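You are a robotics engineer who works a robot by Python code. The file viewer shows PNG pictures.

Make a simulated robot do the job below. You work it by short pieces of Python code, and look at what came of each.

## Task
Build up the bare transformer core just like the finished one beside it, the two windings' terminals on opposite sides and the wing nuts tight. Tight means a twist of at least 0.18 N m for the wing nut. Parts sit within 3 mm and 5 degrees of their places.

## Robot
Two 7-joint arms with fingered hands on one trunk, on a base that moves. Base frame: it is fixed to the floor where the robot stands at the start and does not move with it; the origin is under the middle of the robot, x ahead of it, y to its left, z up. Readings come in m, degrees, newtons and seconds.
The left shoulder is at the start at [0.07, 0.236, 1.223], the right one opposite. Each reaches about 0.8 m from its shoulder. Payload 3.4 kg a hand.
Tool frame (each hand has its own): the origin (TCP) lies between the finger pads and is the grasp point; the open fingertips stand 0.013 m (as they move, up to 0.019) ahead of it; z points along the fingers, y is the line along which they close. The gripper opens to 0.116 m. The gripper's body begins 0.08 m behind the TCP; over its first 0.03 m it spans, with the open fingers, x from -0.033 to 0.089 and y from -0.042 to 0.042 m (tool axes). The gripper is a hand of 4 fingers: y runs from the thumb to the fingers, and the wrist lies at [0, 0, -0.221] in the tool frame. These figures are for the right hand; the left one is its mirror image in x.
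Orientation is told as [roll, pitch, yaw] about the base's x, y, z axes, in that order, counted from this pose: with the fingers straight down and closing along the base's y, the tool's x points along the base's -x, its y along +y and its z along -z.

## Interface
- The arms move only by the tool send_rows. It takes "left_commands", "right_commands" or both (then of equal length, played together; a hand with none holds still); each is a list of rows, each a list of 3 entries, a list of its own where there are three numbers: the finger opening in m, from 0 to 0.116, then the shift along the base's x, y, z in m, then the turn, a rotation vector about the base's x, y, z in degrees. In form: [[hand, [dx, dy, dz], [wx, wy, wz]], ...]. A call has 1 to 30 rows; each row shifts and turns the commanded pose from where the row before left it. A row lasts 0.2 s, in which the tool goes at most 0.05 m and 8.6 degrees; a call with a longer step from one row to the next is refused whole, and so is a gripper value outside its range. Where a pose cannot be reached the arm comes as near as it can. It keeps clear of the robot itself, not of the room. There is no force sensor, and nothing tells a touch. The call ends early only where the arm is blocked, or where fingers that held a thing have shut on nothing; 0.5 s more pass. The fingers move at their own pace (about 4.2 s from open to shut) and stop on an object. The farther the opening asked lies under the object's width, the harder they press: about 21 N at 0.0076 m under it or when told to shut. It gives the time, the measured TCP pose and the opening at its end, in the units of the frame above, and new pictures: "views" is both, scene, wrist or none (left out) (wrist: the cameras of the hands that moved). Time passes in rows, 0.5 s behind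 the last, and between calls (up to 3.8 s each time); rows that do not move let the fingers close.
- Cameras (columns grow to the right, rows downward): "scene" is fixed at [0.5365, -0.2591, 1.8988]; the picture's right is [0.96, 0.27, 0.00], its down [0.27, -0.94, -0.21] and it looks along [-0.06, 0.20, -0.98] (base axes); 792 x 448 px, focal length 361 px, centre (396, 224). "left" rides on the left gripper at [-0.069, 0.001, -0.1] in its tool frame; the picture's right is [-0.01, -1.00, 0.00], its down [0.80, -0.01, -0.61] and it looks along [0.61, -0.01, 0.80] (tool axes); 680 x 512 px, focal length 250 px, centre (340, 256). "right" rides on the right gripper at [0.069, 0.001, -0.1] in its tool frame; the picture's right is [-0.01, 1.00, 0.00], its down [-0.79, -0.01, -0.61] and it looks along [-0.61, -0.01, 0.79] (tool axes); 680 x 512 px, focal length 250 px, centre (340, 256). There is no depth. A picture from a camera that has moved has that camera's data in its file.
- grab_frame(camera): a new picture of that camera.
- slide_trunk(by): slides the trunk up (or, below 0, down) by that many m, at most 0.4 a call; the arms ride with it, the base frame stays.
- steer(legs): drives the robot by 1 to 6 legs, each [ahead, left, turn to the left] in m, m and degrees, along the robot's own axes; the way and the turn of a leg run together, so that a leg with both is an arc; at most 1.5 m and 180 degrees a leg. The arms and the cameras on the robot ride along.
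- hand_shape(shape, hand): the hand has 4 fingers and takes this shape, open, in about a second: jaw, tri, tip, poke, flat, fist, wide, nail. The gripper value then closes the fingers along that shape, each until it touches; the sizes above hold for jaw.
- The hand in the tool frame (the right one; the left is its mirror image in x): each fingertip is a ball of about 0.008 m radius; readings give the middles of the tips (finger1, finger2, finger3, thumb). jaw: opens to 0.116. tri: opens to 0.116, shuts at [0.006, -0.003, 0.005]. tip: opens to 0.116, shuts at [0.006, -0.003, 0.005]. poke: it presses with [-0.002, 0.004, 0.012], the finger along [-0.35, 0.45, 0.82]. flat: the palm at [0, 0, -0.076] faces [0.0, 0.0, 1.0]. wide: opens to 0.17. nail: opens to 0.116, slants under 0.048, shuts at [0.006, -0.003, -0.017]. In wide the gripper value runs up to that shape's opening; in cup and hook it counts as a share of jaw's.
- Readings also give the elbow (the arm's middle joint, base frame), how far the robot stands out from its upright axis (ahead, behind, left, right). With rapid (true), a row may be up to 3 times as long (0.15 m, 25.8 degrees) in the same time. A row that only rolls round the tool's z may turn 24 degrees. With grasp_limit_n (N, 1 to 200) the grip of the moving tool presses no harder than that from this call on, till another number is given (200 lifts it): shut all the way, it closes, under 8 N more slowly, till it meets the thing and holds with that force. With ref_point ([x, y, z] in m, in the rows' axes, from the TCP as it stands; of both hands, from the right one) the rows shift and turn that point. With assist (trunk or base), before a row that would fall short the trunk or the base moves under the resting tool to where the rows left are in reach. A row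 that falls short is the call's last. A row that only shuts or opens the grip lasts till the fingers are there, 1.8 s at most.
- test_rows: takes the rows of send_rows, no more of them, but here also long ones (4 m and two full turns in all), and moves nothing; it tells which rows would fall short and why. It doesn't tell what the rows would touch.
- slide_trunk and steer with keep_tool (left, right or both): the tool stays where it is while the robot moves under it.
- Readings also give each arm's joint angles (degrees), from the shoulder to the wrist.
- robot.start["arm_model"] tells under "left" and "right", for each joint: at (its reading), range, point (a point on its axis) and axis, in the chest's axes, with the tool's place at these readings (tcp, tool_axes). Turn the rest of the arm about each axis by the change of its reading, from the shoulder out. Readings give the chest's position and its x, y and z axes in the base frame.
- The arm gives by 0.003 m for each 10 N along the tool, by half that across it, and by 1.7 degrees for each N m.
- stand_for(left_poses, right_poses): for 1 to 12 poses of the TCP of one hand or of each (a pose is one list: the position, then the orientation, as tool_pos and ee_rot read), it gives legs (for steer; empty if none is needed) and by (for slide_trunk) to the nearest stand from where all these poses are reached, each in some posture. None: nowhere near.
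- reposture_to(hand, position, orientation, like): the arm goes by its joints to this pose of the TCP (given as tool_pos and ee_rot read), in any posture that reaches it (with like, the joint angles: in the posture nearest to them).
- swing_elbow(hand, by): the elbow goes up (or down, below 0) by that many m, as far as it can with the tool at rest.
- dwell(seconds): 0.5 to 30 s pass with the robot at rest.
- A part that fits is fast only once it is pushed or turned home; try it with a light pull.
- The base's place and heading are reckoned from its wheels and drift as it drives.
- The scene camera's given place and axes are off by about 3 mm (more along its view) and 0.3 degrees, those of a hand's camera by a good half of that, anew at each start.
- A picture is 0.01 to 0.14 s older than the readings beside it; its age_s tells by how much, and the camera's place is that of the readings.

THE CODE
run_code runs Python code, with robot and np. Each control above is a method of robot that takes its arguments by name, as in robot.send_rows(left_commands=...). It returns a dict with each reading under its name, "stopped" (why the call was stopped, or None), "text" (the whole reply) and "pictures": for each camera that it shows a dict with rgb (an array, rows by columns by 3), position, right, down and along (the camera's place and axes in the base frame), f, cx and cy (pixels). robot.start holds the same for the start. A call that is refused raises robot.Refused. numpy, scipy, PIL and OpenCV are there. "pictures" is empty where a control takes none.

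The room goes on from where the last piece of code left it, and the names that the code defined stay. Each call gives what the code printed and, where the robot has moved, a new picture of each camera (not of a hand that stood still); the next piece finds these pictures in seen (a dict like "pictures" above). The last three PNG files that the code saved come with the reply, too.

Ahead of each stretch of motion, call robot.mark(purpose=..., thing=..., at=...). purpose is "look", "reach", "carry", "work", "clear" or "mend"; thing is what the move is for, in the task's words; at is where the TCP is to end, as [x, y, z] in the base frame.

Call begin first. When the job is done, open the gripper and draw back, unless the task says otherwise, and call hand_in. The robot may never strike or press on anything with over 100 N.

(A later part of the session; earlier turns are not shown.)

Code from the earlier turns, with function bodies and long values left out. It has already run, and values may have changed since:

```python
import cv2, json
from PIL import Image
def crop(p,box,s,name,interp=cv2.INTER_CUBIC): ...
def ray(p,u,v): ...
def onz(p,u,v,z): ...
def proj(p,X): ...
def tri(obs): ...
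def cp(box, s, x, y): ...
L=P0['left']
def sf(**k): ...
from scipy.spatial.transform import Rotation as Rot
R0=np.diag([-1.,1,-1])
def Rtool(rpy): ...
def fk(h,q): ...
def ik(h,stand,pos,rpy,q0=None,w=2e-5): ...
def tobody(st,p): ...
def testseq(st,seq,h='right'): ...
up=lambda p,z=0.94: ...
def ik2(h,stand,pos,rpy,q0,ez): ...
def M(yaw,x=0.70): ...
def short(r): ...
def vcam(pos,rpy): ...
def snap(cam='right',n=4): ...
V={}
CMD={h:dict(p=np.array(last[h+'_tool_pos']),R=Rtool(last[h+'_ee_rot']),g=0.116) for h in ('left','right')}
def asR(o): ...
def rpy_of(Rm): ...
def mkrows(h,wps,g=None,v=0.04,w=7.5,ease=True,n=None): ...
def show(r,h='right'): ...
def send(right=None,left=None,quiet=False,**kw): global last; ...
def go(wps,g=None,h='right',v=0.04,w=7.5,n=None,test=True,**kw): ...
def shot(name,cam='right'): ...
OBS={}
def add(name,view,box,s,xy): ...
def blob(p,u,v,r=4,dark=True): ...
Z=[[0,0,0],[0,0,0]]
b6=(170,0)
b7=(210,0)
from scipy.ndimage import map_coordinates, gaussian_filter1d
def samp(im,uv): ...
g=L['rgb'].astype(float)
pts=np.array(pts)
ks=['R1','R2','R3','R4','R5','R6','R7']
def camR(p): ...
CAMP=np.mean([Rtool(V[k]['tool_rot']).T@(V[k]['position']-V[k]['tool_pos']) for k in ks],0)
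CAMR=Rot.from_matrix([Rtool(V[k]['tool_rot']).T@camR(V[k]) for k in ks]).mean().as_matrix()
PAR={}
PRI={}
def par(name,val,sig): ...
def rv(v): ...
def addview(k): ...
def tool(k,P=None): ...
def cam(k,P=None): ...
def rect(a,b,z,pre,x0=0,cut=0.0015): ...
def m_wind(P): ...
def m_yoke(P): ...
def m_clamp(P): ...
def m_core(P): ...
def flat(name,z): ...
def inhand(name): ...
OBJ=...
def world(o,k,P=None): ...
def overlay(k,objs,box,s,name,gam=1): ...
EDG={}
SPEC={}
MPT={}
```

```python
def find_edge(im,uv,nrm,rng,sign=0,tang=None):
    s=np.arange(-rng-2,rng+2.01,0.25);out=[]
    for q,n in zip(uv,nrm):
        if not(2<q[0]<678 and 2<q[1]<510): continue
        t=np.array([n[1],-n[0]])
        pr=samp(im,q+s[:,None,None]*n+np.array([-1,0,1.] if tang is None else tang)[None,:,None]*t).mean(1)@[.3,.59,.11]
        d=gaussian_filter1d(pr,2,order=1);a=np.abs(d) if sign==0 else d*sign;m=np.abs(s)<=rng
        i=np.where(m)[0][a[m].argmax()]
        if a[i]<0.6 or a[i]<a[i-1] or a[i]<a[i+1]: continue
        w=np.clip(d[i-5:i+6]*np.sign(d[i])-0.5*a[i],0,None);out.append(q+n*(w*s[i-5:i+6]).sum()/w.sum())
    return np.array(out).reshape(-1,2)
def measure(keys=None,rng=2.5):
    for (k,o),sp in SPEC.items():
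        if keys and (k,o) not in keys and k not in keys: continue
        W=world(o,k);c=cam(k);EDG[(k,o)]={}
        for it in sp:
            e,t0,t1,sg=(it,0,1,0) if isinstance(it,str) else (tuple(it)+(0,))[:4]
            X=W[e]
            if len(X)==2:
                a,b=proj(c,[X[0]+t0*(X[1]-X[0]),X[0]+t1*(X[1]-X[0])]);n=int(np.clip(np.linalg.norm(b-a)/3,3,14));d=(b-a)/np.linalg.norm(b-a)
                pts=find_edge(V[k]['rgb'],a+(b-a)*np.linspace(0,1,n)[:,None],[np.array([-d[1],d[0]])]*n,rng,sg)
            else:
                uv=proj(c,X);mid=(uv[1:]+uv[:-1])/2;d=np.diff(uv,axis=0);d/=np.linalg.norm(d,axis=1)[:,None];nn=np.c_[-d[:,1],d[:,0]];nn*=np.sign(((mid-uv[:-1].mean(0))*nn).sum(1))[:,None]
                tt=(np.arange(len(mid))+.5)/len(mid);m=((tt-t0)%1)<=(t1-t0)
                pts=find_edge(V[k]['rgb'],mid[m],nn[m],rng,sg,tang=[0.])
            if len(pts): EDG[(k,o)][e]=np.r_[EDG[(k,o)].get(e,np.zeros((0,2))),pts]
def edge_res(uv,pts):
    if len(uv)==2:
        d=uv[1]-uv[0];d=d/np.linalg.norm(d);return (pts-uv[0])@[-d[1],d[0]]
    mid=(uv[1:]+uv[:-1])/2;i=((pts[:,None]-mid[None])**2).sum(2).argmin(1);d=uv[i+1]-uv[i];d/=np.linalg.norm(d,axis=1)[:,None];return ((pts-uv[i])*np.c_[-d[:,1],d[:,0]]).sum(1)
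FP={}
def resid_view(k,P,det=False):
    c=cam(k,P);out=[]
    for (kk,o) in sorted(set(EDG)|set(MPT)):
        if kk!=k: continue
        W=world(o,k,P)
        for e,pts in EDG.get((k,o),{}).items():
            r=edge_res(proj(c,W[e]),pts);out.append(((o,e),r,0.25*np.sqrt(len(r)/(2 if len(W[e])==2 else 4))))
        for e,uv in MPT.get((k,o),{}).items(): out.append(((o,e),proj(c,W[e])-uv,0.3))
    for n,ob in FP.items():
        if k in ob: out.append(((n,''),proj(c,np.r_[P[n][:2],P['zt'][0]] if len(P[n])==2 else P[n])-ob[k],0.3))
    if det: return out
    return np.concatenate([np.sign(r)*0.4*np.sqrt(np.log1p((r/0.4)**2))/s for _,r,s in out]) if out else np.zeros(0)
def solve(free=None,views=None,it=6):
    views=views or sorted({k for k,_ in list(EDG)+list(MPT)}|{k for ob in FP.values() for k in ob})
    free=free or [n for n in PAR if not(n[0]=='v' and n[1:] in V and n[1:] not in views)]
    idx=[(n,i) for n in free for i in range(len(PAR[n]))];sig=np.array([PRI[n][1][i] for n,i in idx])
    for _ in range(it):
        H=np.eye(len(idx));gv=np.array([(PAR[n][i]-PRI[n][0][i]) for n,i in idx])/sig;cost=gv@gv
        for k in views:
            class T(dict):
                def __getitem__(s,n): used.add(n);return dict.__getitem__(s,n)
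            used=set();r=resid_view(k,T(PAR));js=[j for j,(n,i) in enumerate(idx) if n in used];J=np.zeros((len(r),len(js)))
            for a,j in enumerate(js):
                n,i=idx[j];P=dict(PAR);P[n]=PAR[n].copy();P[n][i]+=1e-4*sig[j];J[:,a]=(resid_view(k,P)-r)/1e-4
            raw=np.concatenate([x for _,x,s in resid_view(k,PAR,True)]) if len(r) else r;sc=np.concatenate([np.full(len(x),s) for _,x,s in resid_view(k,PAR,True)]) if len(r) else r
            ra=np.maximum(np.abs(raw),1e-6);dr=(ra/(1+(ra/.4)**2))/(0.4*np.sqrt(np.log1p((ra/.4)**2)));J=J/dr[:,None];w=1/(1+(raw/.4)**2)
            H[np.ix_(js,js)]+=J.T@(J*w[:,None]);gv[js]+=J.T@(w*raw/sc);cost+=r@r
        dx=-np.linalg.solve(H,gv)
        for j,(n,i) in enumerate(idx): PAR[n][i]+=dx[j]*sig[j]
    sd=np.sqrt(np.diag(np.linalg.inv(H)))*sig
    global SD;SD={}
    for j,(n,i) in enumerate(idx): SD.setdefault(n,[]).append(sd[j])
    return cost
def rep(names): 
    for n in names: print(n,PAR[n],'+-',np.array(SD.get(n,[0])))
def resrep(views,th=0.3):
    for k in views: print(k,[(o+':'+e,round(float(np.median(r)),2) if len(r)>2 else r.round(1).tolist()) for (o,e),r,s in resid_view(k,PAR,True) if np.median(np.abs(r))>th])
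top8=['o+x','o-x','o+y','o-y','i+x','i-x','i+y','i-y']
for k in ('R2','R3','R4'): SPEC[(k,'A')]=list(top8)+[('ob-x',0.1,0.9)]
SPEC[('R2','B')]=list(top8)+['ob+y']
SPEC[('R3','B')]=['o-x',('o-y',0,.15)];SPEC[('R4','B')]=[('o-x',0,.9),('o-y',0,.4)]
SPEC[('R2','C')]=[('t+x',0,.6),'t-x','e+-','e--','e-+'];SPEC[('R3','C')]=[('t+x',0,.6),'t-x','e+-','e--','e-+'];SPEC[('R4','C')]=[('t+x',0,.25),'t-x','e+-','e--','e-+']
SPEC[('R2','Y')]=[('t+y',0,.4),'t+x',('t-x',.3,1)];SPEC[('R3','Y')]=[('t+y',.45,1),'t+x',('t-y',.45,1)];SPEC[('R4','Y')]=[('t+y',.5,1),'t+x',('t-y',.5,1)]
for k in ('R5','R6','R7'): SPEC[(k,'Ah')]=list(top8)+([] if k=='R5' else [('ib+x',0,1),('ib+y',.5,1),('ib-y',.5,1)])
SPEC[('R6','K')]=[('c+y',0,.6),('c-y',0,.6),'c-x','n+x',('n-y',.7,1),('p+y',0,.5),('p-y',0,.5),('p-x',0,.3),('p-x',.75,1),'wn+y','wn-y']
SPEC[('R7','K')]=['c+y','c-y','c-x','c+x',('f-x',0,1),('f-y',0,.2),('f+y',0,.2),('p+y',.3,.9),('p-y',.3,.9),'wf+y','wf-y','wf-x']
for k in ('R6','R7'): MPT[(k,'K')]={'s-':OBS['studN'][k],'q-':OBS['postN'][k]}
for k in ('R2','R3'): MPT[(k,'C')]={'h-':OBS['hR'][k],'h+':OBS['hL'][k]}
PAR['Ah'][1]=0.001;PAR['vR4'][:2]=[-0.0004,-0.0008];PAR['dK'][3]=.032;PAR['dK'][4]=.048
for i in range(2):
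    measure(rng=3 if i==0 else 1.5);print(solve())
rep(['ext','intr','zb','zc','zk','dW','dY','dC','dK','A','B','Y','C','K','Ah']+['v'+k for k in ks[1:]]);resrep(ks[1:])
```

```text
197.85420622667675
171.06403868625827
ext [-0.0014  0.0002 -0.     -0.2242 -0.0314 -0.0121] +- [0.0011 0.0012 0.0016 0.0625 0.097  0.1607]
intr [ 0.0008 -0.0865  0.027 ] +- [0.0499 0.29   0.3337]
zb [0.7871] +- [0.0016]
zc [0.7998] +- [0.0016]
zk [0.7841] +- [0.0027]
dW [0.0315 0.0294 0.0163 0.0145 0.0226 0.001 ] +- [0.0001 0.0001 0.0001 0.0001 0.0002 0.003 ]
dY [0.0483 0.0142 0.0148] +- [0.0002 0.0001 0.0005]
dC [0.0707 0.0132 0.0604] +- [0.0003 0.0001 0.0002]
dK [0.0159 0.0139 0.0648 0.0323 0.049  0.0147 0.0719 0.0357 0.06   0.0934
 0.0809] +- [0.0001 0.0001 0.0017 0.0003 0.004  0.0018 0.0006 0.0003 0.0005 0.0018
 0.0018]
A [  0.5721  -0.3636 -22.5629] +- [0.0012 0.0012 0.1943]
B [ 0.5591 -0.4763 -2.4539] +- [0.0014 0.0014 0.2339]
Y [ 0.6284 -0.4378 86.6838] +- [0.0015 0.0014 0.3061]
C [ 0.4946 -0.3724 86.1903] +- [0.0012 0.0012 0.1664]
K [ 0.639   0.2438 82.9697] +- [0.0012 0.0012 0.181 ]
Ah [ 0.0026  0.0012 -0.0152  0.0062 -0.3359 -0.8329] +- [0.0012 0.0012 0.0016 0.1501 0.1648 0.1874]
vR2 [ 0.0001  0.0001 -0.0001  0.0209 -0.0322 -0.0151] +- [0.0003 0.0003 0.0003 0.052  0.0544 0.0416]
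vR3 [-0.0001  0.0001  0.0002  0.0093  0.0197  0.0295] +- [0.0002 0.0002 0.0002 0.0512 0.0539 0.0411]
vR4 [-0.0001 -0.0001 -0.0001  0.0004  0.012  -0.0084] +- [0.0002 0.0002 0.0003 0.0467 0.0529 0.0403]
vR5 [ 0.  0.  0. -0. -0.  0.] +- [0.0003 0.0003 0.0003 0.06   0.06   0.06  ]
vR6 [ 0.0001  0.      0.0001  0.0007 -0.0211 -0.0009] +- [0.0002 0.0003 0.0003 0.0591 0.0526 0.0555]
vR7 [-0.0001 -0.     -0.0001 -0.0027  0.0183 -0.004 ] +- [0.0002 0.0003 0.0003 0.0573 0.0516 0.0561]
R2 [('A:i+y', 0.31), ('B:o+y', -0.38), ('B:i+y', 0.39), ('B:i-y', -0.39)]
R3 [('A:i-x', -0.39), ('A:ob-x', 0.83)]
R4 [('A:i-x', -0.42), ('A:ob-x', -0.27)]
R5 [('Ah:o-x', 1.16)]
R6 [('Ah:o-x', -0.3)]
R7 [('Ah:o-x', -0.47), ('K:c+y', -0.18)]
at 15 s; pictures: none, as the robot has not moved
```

```python
def target(k,o,local,dyaw=180,ref='K'):
    """commanded pose that puts held object o at `local` in the core's frame"""
    to,Ro=OBJ[o][1](PAR,k);tk,Rk=OBJ[ref][1](PAR,k);t,Rt=tool(k)
    Rd=Rk@rv([0,0,dyaw]);td=tk+Rk@np.array(local);dR=Rd@Ro.T;tn=td+dR@(t-to);c=V[k]['cmd']
    return np.r_[c['p']+tn-t,rpy_of(dR@c['R'])]
def rel(k,o,dyaw=180,ref='K'):
    to,Ro=OBJ[o][1](PAR,k);tk,Rk=OBJ[ref][1](PAR,k)
    print(k,o,'in core frame mm',(Rk.T@(to-tk)*1000).round(2),'deg',Rot.from_matrix(Rk.T@Ro@rv([0,0,-dyaw])).as_rotvec(degrees=True).round(2))
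rel('R7','Ah')
T=target('R7','Ah',[0,0,PAR['dK'][2]+0.006]);print(T)
m=T.copy();m[1]-=0.004;m[0]-=0.0005;m[2]+=0.022
go([m,T],v=0.015)
shot('R8');addview('R8');overlay('R8',['K','Ah'],(230,0,450,310),4,'a.png');crop(V['R8'],(230,0,450,310),4,'b.png')
```

```text
R7 Ah in core frame mm [-38.63  -0.3  107.81] deg [ 0.11  0.44 -0.92]
[  0.6393   0.2452   0.868    0.1132   0.4417 -96.0841]
t 16.8 stopped None pos [0.6373, 0.2446, 0.8683] rot [0.1, 0.6, -96.0] open 0.0527 err mm [-2.  -0.6  0.3]
   q [52.4, 16.3, -56.2, 74.2, 49.3, -96.7, 78.2] tips [[0.0191, 0.035, 0.0053], [-0.0198, 0.0363, 0.0051], [-0.0197, -0.0344, 0.0051], [0.0196, -0.0333, 0.0034]] chest z 1.223
at 17 s; pictures: scene, right, a.png, b.png
```

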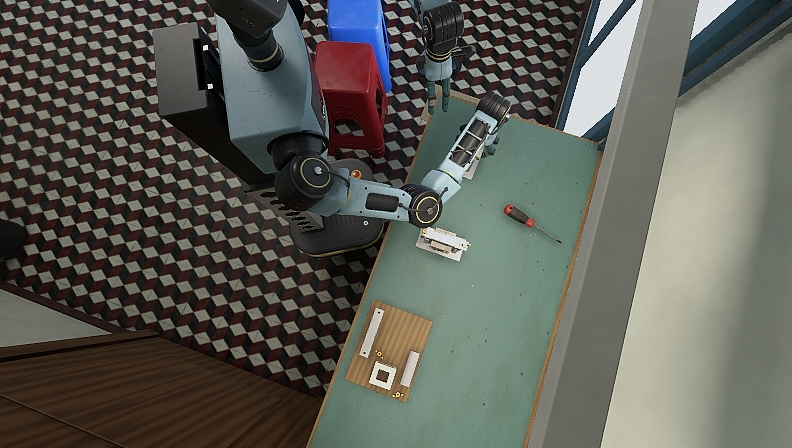

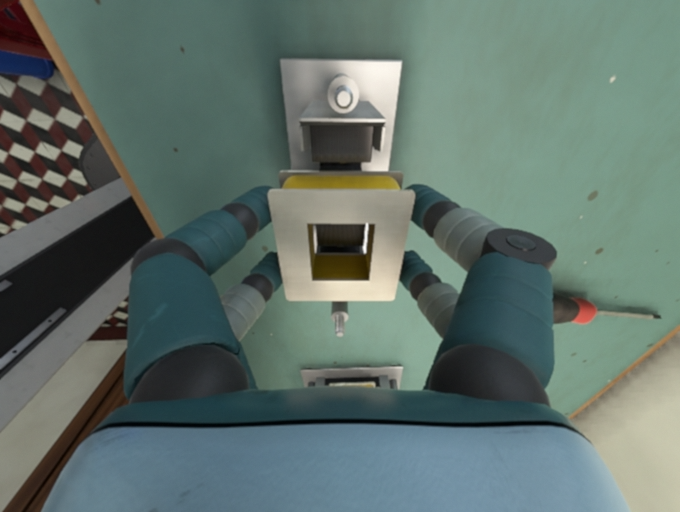

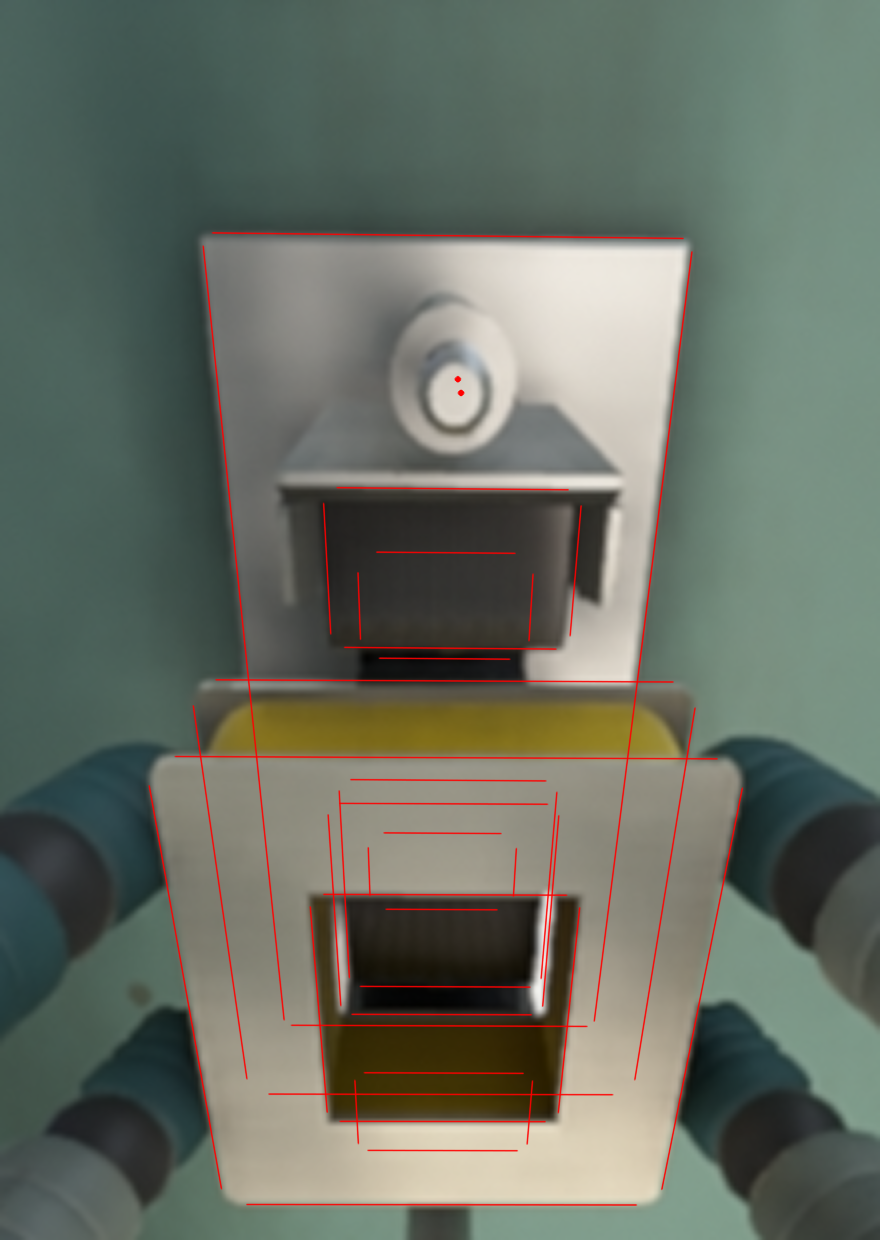

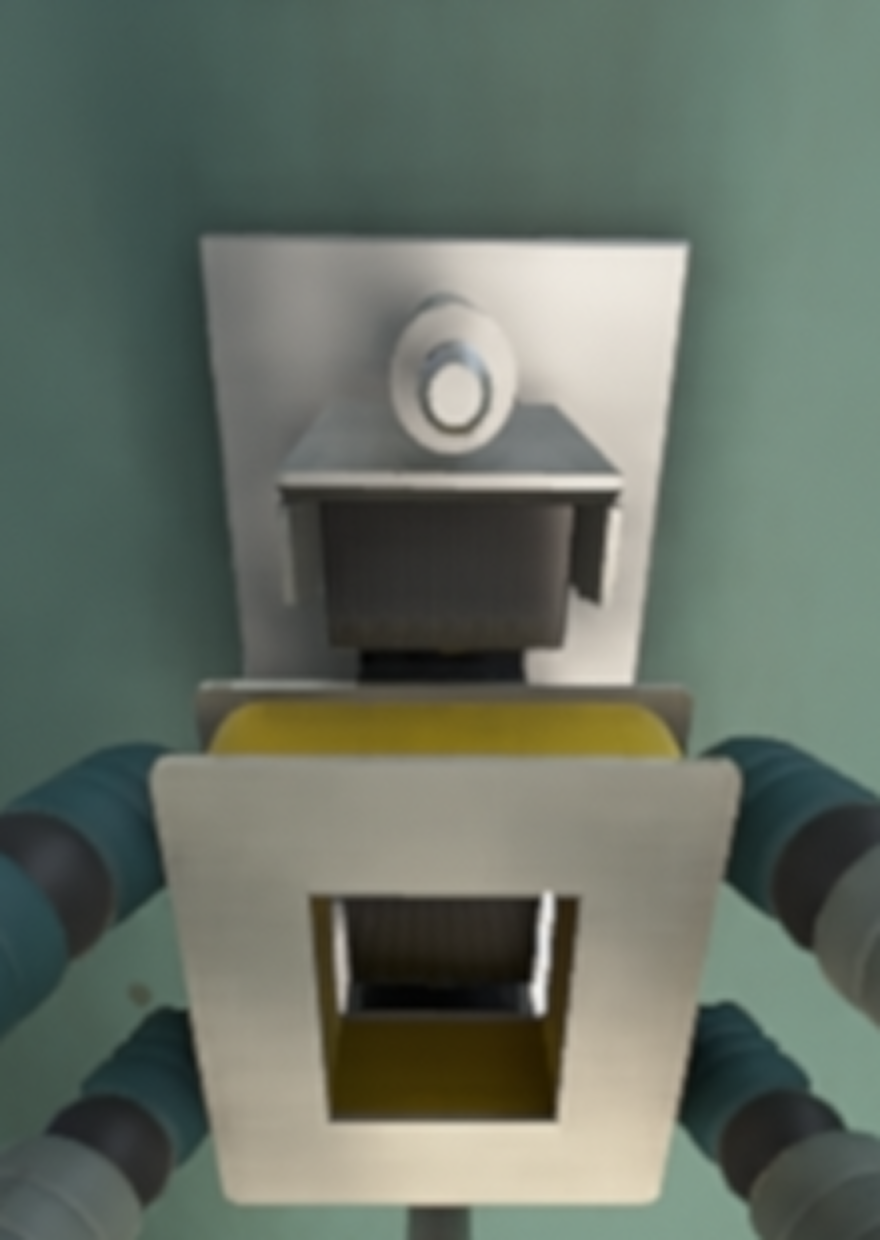

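```python
b8=(230,0)
def circ(c,r,n=24):
    a=np.linspace(0,2*np.pi,n+1);return np.c_[c[0]+r*np.cos(a),c[1]+r*np.sin(a),np.full(n+1,c[2])]
par('dS',[.0022,.0057],.001)
m_core0=m_core
def m_core(P):
    m=m_core0(P);rs,rq=P['dS']
    for s in '+-': m['S'+s]=circ(m['s'+s],rs,16);m['Q'+s]=circ(m['q'+s],rq)
    return m
OBJ['K']=(m_core,OBJ['K'][1])
SPEC[('R8','K')]=['p+x',('p+y',.62,1),('p-y',.62,1),('c+y',0,.35),('c-y',0,.35),'c-x','f-x',('f-y',0,.2),('f+y',0,.2),('S+',0,1,-1),('Q+',0.3,.7,-1)]
SPEC[('R8','Ah')]=SPEC[('R7','Ah')]
SPEC.pop(('R5','Ah'));EDG.pop(('R5','Ah'))
MPT[('R8','K')]={'s+':cp(b8,4,455,395),'q+':cp(b8,4,454,379)}
# bench specks as tie points between views
def find_specks(k,th=7):
    im=V[k]['rgb'].astype(np.float32);g=im.mean(2);bg=cv2.medianBlur(im.astype(np.uint8),17).astype(np.float32);d=cv2.GaussianBlur(g-bg.mean(2),(0,0),0.8)
    n,lab,st,ce=cv2.connectedComponentsWithStats((np.abs(d)>th).astype(np.uint8));out=[]
    for i in range(1,n):
        x,y,w,h,a=st[i]
        if a<3 or w>14 or h>16 or x<8 or y<8 or x+w>672 or y+h>380: continue
        ring=im[y-5:y+h+5,x-5:x+w+5];ring=np.r_[ring[0],ring[-1],ring[:,0],ring[:,-1]];m=ring.mean(0)
        if ring.std(0).max()>4 or m[1]-m[0]<12 or m[1]-m[2]<5 or m[0]<60: continue
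        u,v=ce[i]+0.5;dk=d[int(v),int(u)]<0;out.append((*blob(V[k],u,v,r=max(w,h)//2+2,dark=dk),dk))
    return out
SPK=[]
def tie(k):
    c=cam(k)
    for u,v,dk in find_specks(k):
        X=onz(c,u,v,PAR['zt'][0])
        if np.linalg.norm(X-c['position'])>0.55: continue
        best=None
        for s in SPK:
            e=np.linalg.norm(proj(c,s['X'])-[u,v])
            if s['dk']==dk and e<3.5 and k not in s['obs']: best=s
        if best is None: SPK.append(dict(X=X,dk=dk,obs={k:(u,v)},n='sp%d'%len(SPK)))
        else:
            best['obs'][k]=(u,v)
            if best['n'] not in FP: FP[best['n']]=best['obs'];par(best['n'],best['X'][:2],.01)
ks.append('R8')
for k in ['R8','R7','R6','R4','R3','R2','R1']: tie(k)
print([(n,list(o)) for n,o in FP.items()])
for i in range(2):
    measure(['R8'],rng=2 if i==0 else 1.2);print(solve())
rep(['ext','intr','zt','zb','zc','zk','dW','dY','dC','dK','dS','K','Ah','vR8']);resrep(ks);rel('R8','Ah')
```

```text
[('sp2', ['R8', 'R7']), ('sp3', ['R8', 'R7', 'R6']), ('sp4', ['R8', 'R7', 'R6']), ('sp5', ['R8', 'R7', 'R6']), ('sp6', ['R8', 'R7', 'R6']), ('sp7', ['R8', 'R7', 'R6']), ('sp8', ['R8', 'R7', 'R6']), ('sp9', ['R8', 'R7', 'R1']), ('sp10', ['R8', 'R7', 'R1']), ('sp18', ['R4', 'R3', 'R2']), ('sp17', ['R6', 'R3', 'R1']), ('sp20', ['R4', 'R3', 'R2', 'R1']), ('sp19', ['R4', 'R2', 'R1']), ('sp21', ['R3', 'R1']), ('sp29', ['R2', 'R1']), ('sp15', ['R6', 'R1']), ('sp30', ['R2', 'R1']), ('sp12', ['R6', 'R1']), ('sp32', ['R2', 'R1']), ('sp31', ['R2', 'R1']), ('sp24', ['R3', 'R1'])]
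246.03892186076206
232.6005638206865
ext [-0.0003 -0.0006  0.0001 -0.2296 -0.0013  0.0161] +- [0.0005 0.0005 0.0015 0.0438 0.0635 0.07  ]
intr [ 0.0048 -0.0864  0.2594] +- [0.0498 0.236  0.2935]
zt [0.7793] +- [0.0016]
zb [0.7879] +- [0.0016]
zc [0.8006] +- [0.0016]
zk [0.7835] +- [0.0019]
dW [0.0314 0.0292 0.0162 0.0144 0.0225 0.001 ] +- [0.0001 0.0001 0.0001 0.     0.0002 0.003 ]
dY [0.048  0.0141 0.0147] +- [0.0002 0.0001 0.0004]
dC [0.0703 0.0131 0.0601] +- [0.0002 0.     0.0002]
dK [0.0159 0.0139 0.0648 0.0323 0.049  0.0147 0.0717 0.0358 0.0601 0.0935
 0.0808] +- [0.0001 0.0001 0.001  0.0001 0.004  0.0012 0.0002 0.0002 0.0002 0.001
 0.001 ]
dS [0.0021 0.0056] +- [0.     0.0001]
K [ 0.6382  0.2451 82.9433] +- [0.0004 0.0005 0.0932]
Ah [ 0.0009  0.0004 -0.0147  0.0505 -0.3092 -0.8617] +- [0.0005 0.0004 0.0016 0.1374 0.1587 0.113 ]
vR8 [ 0.0003  0.0002  0.0003  0.0209 -0.0195  0.0129] +- [0.0002 0.0002 0.0002 0.0482 0.0399 0.04  ]
R1 []
R2 [('A:i+y', 0.33), ('B:o+y', -0.36), ('B:i+y', 0.43), ('B:i-y', -0.37)]
R3 [('A:i-x', -0.42), ('A:ob-x', 0.79), ('C:h+', [0.2, 0.4])]
R4 [('A:i-x', -0.45), ('A:ob-x', -0.31)]
R5 []
R6 [('K:n-y', 0.35)]
R7 [('K:c+y', -0.21)]
R8 [('Ah:i-x', 0.47), ('Ah:ib+x', -0.93), ('Ah:ib+y', -0.66), ('Ah:ib-y', 0.71), ('K:p+x', -0.08), ('K:c+y', 0.48), ('K:c-y', -0.86), ('K:c-x', 0.18), ('K:q+', [-0.3, 0.6])]
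R8 Ah in core frame mm [-0.93  0.14 70.34] deg [-0.15 -0.29  0.18]
at 17 s; pictures: none, as the robot has not moved
```

```python
hK=PAR['dK'][2]
T1=target('R8','Ah',[0,0,hK+0.002]);T2=target('R8','Ah',[0,0,hK-0.004])
go([T1,T2],v=0.003)
shot('R9');addview('R9');overlay('R9',['Ah'],(230,0,450,310),4,'a.png')
def newheld(name,src,model,sig=(.003,.003,.003,3,3,3)):
    par(name,PAR[src].copy() if isinstance(src,str) else src,list(sig));OBJ[name]=(model,inhand(name))
newheld('Ah9','Ah',m_wind)
SPEC[('R9','K')]=['p+x',('p+y',.66,1),('p-y',.66,1),('S+',0,1,-1),('Q+',0.3,.7,-1)];SPEC[('R9','Ah9')]=top8
for i in range(2):
    measure(['R9'],rng=2.5 if i==0 else 1.2);solve(['vR9','Ah9'],['R9'])
rep(['Ah','Ah9','vR9']);resrep(['R9']);rel('R9','Ah9')
```

```text
t 18.2 stopped None pos [0.6394, 0.2466, 0.8603] rot [-0.2, -0.2, -96.6] open 0.0527 err mm [-0.2  0.4  1.8]
   q [52.4, 15.0, -56.6, 71.5, 48.8, -95.9, 77.8] tips [[0.0191, 0.035, 0.0053], [-0.0198, 0.0363, 0.0051], [-0.0197, -0.0344, 0.0051], [0.0196, -0.0333, 0.0034]] chest z 1.223
Ah [ 0.0009  0.0004 -0.0147  0.0505 -0.3092 -0.8617] +- [0]
Ah9 [ 0.0013  0.0004 -0.0151  0.0228 -0.3467 -0.8604] +- [0.0002 0.0001 0.0002 0.3863 0.2113 0.1804]
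vR9 [-0.0002  0.     -0.0002 -0.0102 -0.0099  0.023 ] +- [0.0001 0.     0.0002 0.0428 0.0404 0.0564]
R9 [('Ah9:o-x', 0.05)]
R9 Ah9 in core frame mm [ 0.14 -0.36 61.01] deg [ 0.2   0.52 -0.34]
at 18 s; pictures: scene, right, a.png
```

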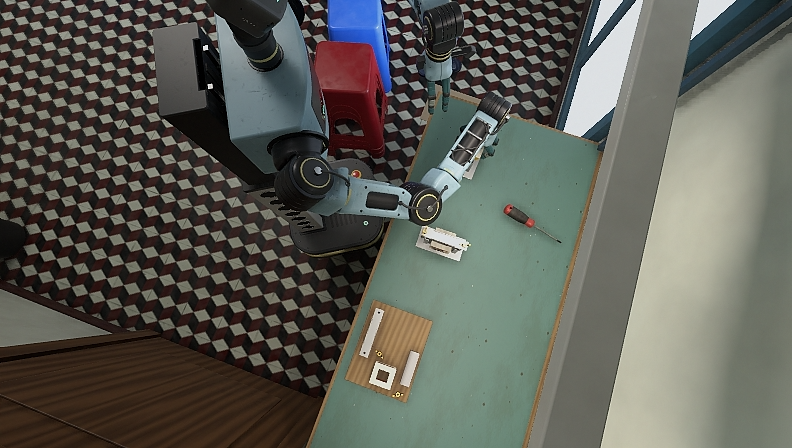

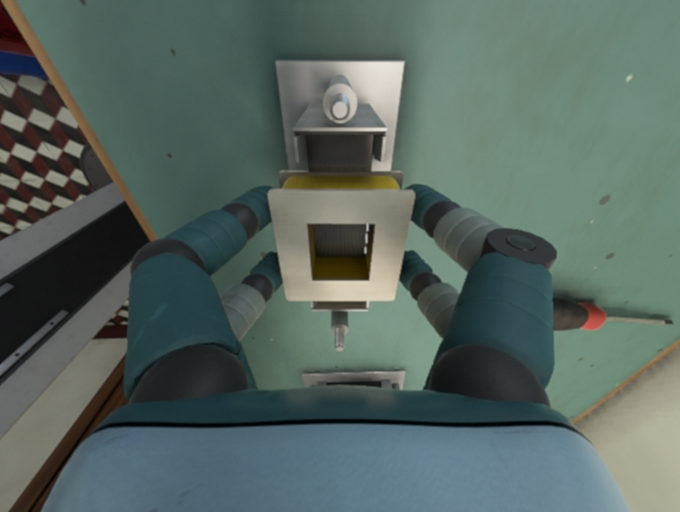

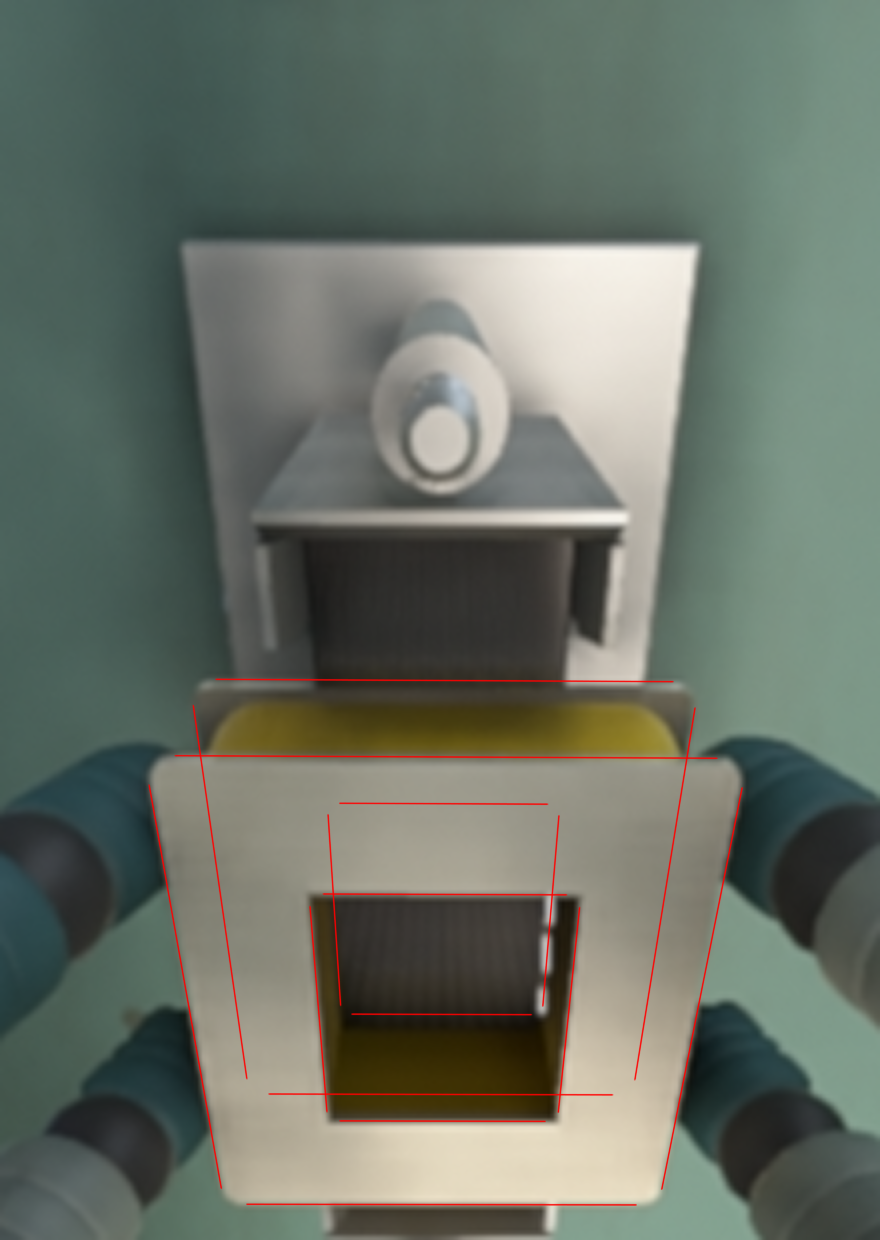

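```python
def cur(h='right'): return np.r_[CMD[h]['p'],rpy_of(CMD[h]['R'])]
T=target('R9','Ah',[0,0,0.0168]);c0=cur();Tm=0.5*(T+c0);Tm[2]=T[2];print(c0,T)
go([Tm],v=0.008)
shot('R10');addview('R10');newheld('Ah10','Ah',m_wind)
overlay('R10',['K'],(200,0,480,390),3,'a.png')
```

```text
[  0.6396   0.2462   0.8585  -0.0394   0.1588 -96.2693] [  0.6391   0.2456   0.8139   0.1376   0.6363 -95.9265]
t 19.9 stopped None pos [0.6379, 0.2458, 0.8167] rot [0.0, 0.3, -96.0] open 0.0527 err mm [-1.5 -0.1  2.8]
   q [49.6, 13.7, -57.8, 66.5, 46.6, -89.6, 75.4] tips [[0.0191, 0.035, 0.0053], [-0.0198, 0.0363, 0.0051], [-0.0197, -0.0344, 0.0051], [0.0196, -0.0333, 0.0034]] chest z 1.2236
at 20 s; pictures: scene, right, a.png
```

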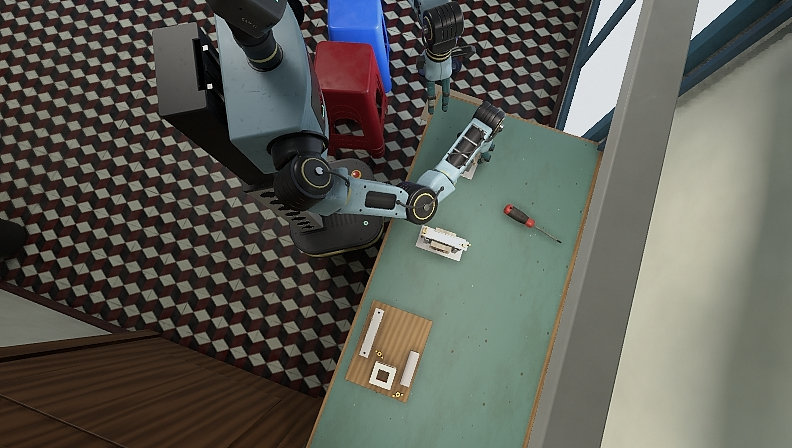

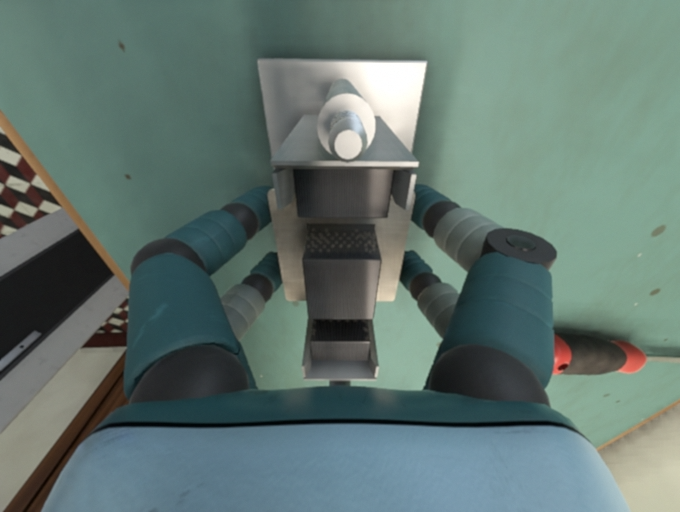

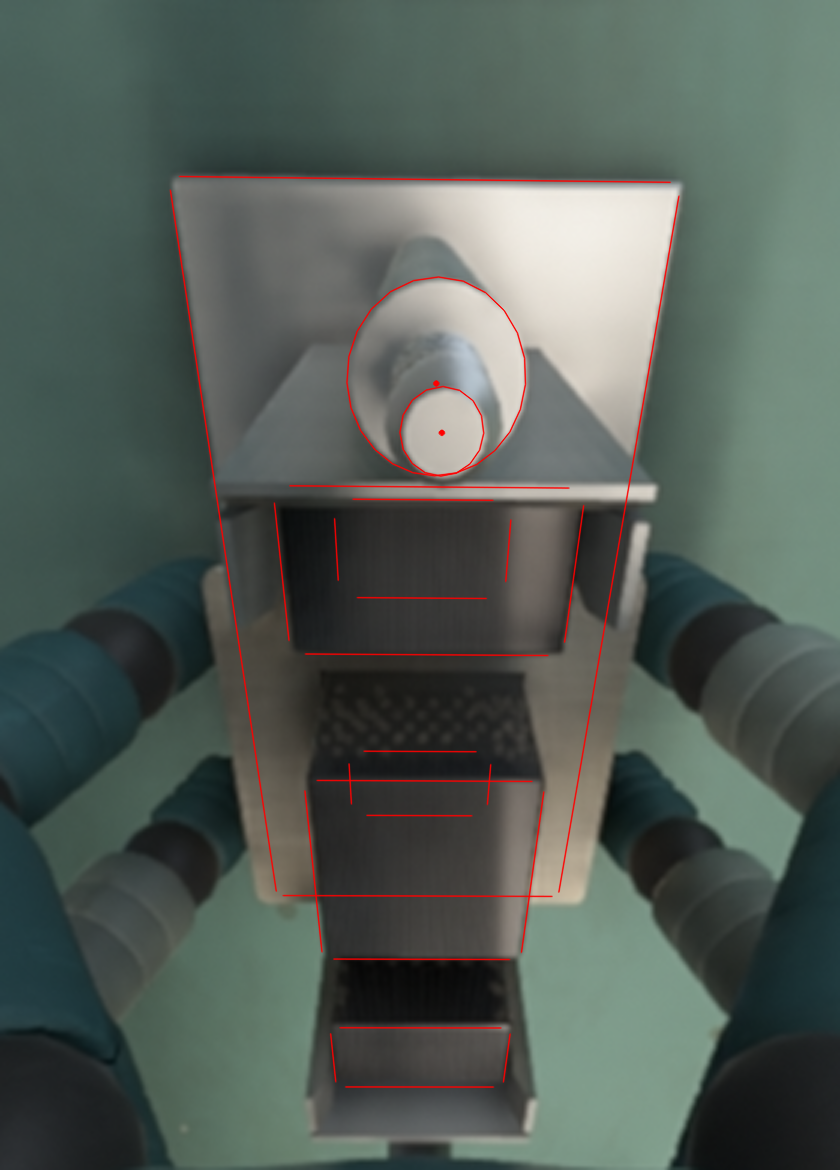

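```python
SPEC[('R10','K')]=['p+x',('p+y',.72,1),('p-y',.72,1),('S+',0,1,-1),('Q+',0.62,1.38,-1),'c+y','c-y','c-x','c+x','f-x','n+x'];SPEC[('R10','Ah10')]=[('o+y',.3,1),('o-y',.3,1),('o+x',0,.12),('o+x',.88,1),'i-x']
for i in range(2):
    measure(['R10'],rng=2 if i==0 else 1.2);solve(['vR10','Ah10'],['R10'])
rel('R10','Ah10');rel('R10','Ah')
robot.mark(purpose='clear',thing='yellow winding',at=[0.639,0.245,0.895])
send(right=[[0.076]+Z])
shot('R11');addview('R11')
robot.mark(purpose='reach',thing='copper winding',at=[0.558,-0.477,0.804])
c0=cur();b=PAR['B'];print(b)
go([[c0[0],c0[1],0.875,c0[5]],[0.645,0.20,0.925,-88],[0.685,-0.07,0.94,-52],[0.60,-0.38,0.90,-14],[b[0]+0.001,b[1],0.85,b[2]]],v=0.045)
shot('R12');addview('R12');overlay('R12',['B','Y','C'],(150,0,560,330),3,'a.png');crop(V['R11'],(200,100,480,390),3,'b.png')
```

```text
R10 Ah10 in core frame mm [ 0.47  0.03 18.4 ] deg [ 0.06 -0.14 -0.07]
R10 Ah in core frame mm [ 0.34  0.04 18.21] deg [-0.03  0.    0.16]
t 20.9 stopped None pos [0.6384, 0.2455, 0.8149] rot [0.0, 0.3, -96.0] open 0.0768 err mm [-1.  -0.4  1. ]
   q [49.4, 13.8, -57.8, 66.5, 46.5, -89.4, 75.3] tips [[0.0191, 0.0471, 0.0051], [-0.0194, 0.0468, 0.0054], [-0.0185, -0.0455, 0.0052], [0.0186, -0.0466, 0.0045]] chest z 1.2235
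[ 0.5574 -0.4758 -2.4917]
t 26.2 stopped None pos [0.5572, -0.4751, 0.8497] rot [0.1, -0.1, -2.5] open 0.0761 err mm [-1.2  0.7 -0.3]
   q [46.6, 114.6, -103.5, 80.1, 126.9, -44.0, -112.4] tips [[0.0197, 0.046, 0.0059], [-0.0194, 0.0468, 0.0054], [-0.0185, -0.0455, 0.0052], [0.0197, -0.0459, 0.004]] chest z 1.2233
at 26 s; pictures: scene, right, a.png, b.png
```

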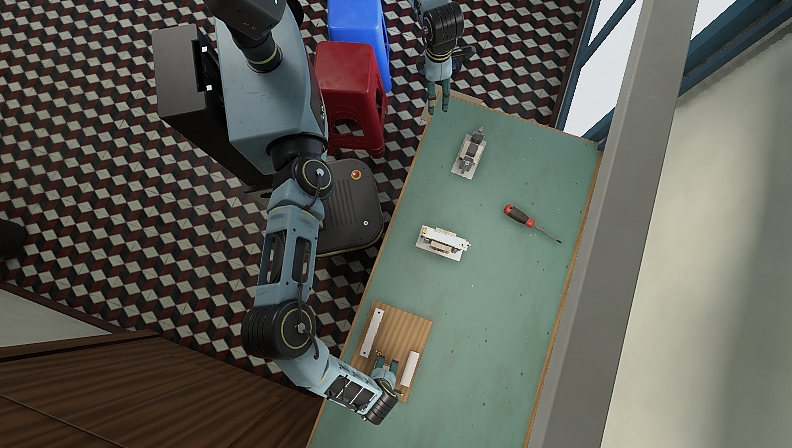

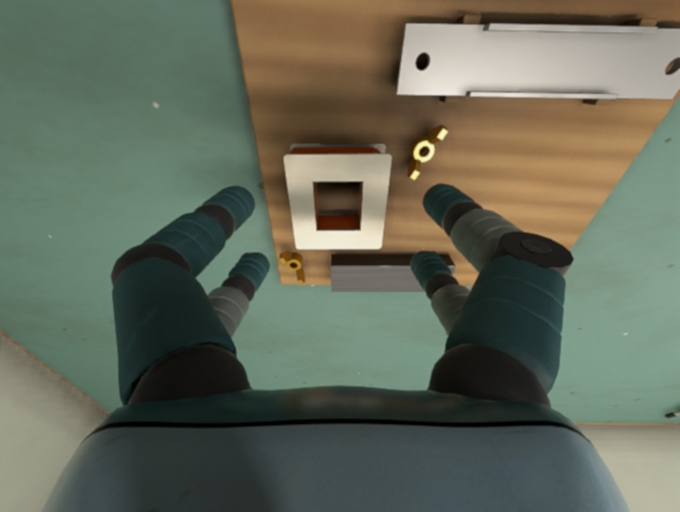

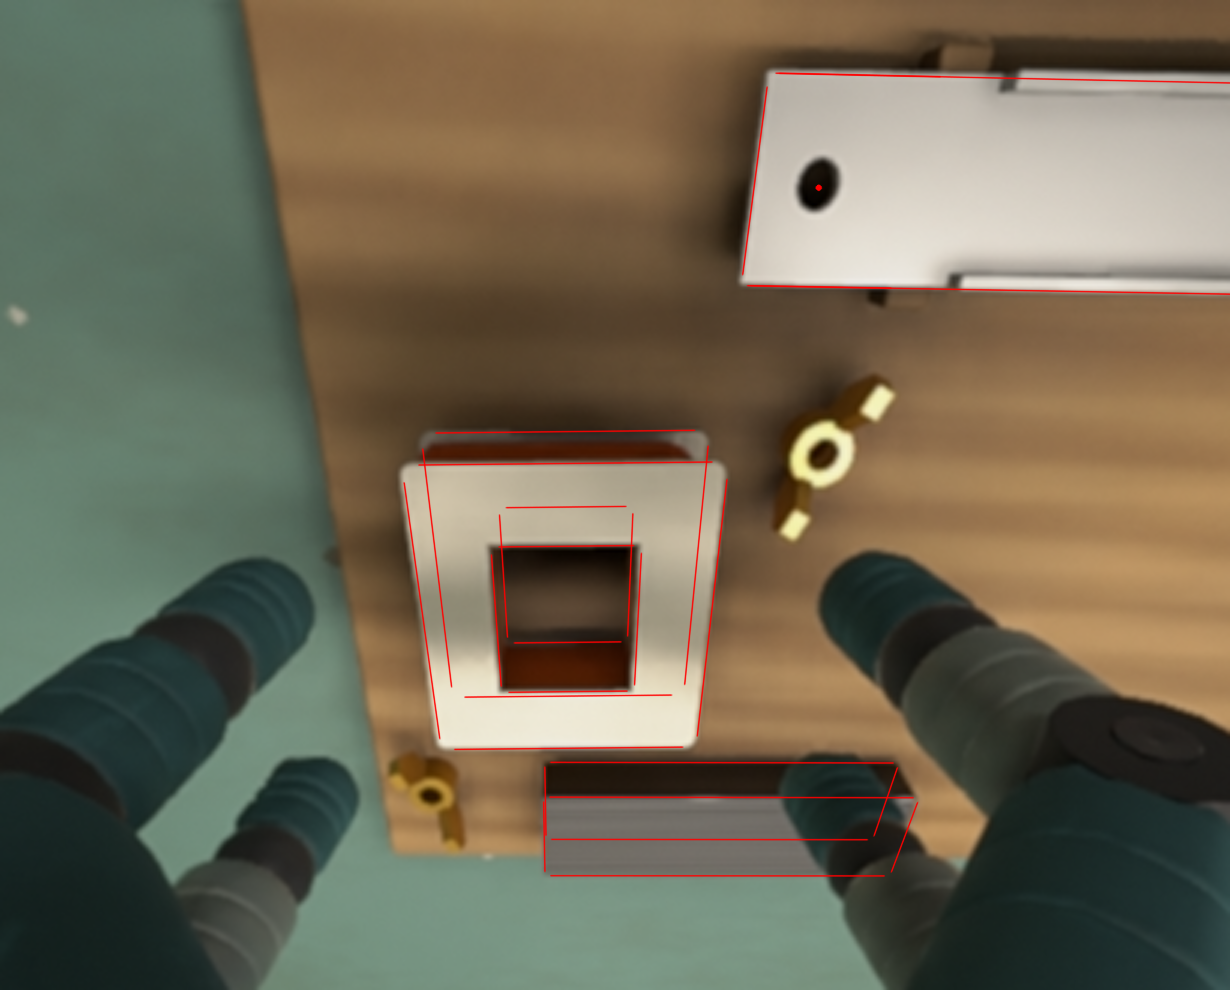

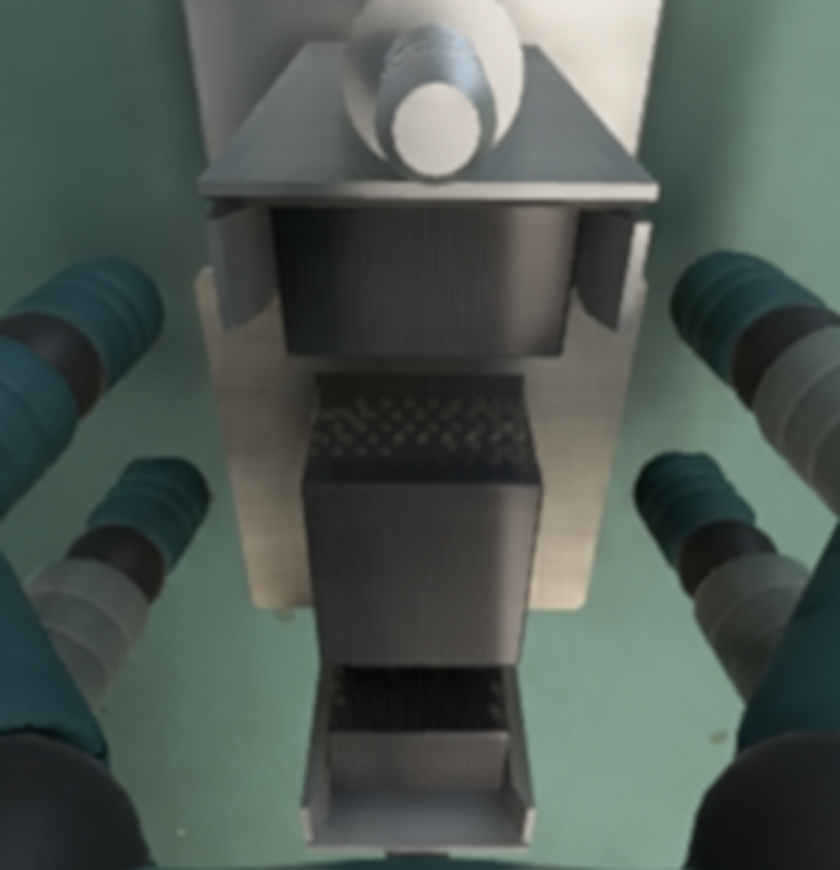

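```python
SPEC[('R12','B')]=list(top8);SPEC[('R12','C')]=['t-x','e--','e-+',('e+-',0,.8)];SPEC[('R12','Y')]=[('t+y',0,.6),('t-y',0,.8),'t-x']
ks+=['R9','R10','R12']
for k in ('R9','R10','R12'): tie(k)
for i in range(2):
    measure(['R12'],rng=2 if i==0 else 1.2);print(solve(it=3))
rep(['ext','intr','zt','zb','zc','zk','dW','dY','dC','dK','dS','K','B','Y','C','vR12'])
SPEC[('R11','K')]=SPEC[('R10','K')];newheld('Ah11','Ah',m_wind,(.003,.003,.003,.3,.3,3));SPEC[('R11','Ah11')]=SPEC[('R10','Ah10')]
for i in range(2):
    measure(['R11'],rng=3 if i==0 else 1.2);solve(['vR11','Ah11'],['R11'])
rel('R11','Ah11');rel('R10','Ah10')
def tile(items,X,half,s,name,gam=1):
    ims=[];boxes=[]
    for k in items:
        u,v=proj(cam(k),X);x0,y0=int(u)-half,int(v)-half;boxes.append((x0,y0))
        im=np.pad(V[k]['rgb'],((200,200),(200,200),(0,0)))[y0+200:y0+200+2*half,x0+200:x0+200+2*half]
        ims.append(cv2.resize(im.astype(np.float32),None,fx=s,fy=s,interpolation=cv2.INTER_CUBIC))
    Image.fromarray((255*(np.hstack(ims).clip(0,255)/255)**gam).astype(np.uint8)).save(name);return boxes
bx1=tile(['R2','R12','R4'],[0.5312,-0.4235,0.797],32,8,'a.png');bx2=tile(['R2','R12'],[0.613,-0.514,0.797],24,12,'b.png');print(bx1,bx2)
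```

```text
306.62374684056834
305.47774158123127
ext [-0.0003 -0.0006 -0.     -0.2197  0.0046  0.0427] +- [0.0005 0.0004 0.0012 0.0368 0.0543 0.0586]
intr [ 0.0056 -0.1239  0.2716] +- [0.0497 0.2069 0.2809]
zt [0.7793] +- [0.0013]
zb [0.788] +- [0.0013]
zc [0.8008] +- [0.0013]
zk [0.7833] +- [0.0014]
dW [0.0314 0.0292 0.0162 0.0144 0.0225 0.001 ] +- [0.0001 0.0001 0.     0.     0.0001 0.003 ]
dY [0.048  0.0142 0.0148] +- [0.0001 0.0001 0.0003]
dC [0.0703 0.0132 0.0601] +- [0.0001 0.     0.0001]
dK [0.016  0.014  0.0647 0.0323 0.049  0.0146 0.0718 0.0358 0.0601 0.0938
 0.0809] +- [0.0001 0.     0.0006 0.0001 0.004  0.001  0.0002 0.0001 0.0001 0.0007
 0.0007]
dS [0.0021 0.0056] +- [0. 0.]
K [ 0.6382  0.2451 82.9247] +- [0.0004 0.0004 0.0743]
B [ 0.5572 -0.4762 -2.6353] +- [0.0005 0.0005 0.1361]
Y [ 0.6261 -0.4377 86.5667] +- [0.0005 0.0004 0.1859]
C [ 0.493  -0.3726 86.1524] +- [0.0004 0.0004 0.066 ]
vR12 [ 0.0002  0.0002 -0.0002  0.0309 -0.0089 -0.0372] +- [0.0002 0.0002 0.0002 0.0419 0.0452 0.0361]
R11 Ah11 in core frame mm [-0.11  0.06 17.73] deg [-0.05  0.2   0.05]
R10 Ah10 in core frame mm [ 0.52  0.06 18.37] deg [ 0.08 -0.22 -0.07]
[(134, 65), (393, 120), (162, 184)] [(106, 179), (270, 242)]
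at 26 s; pictures: a.png, b.png
```

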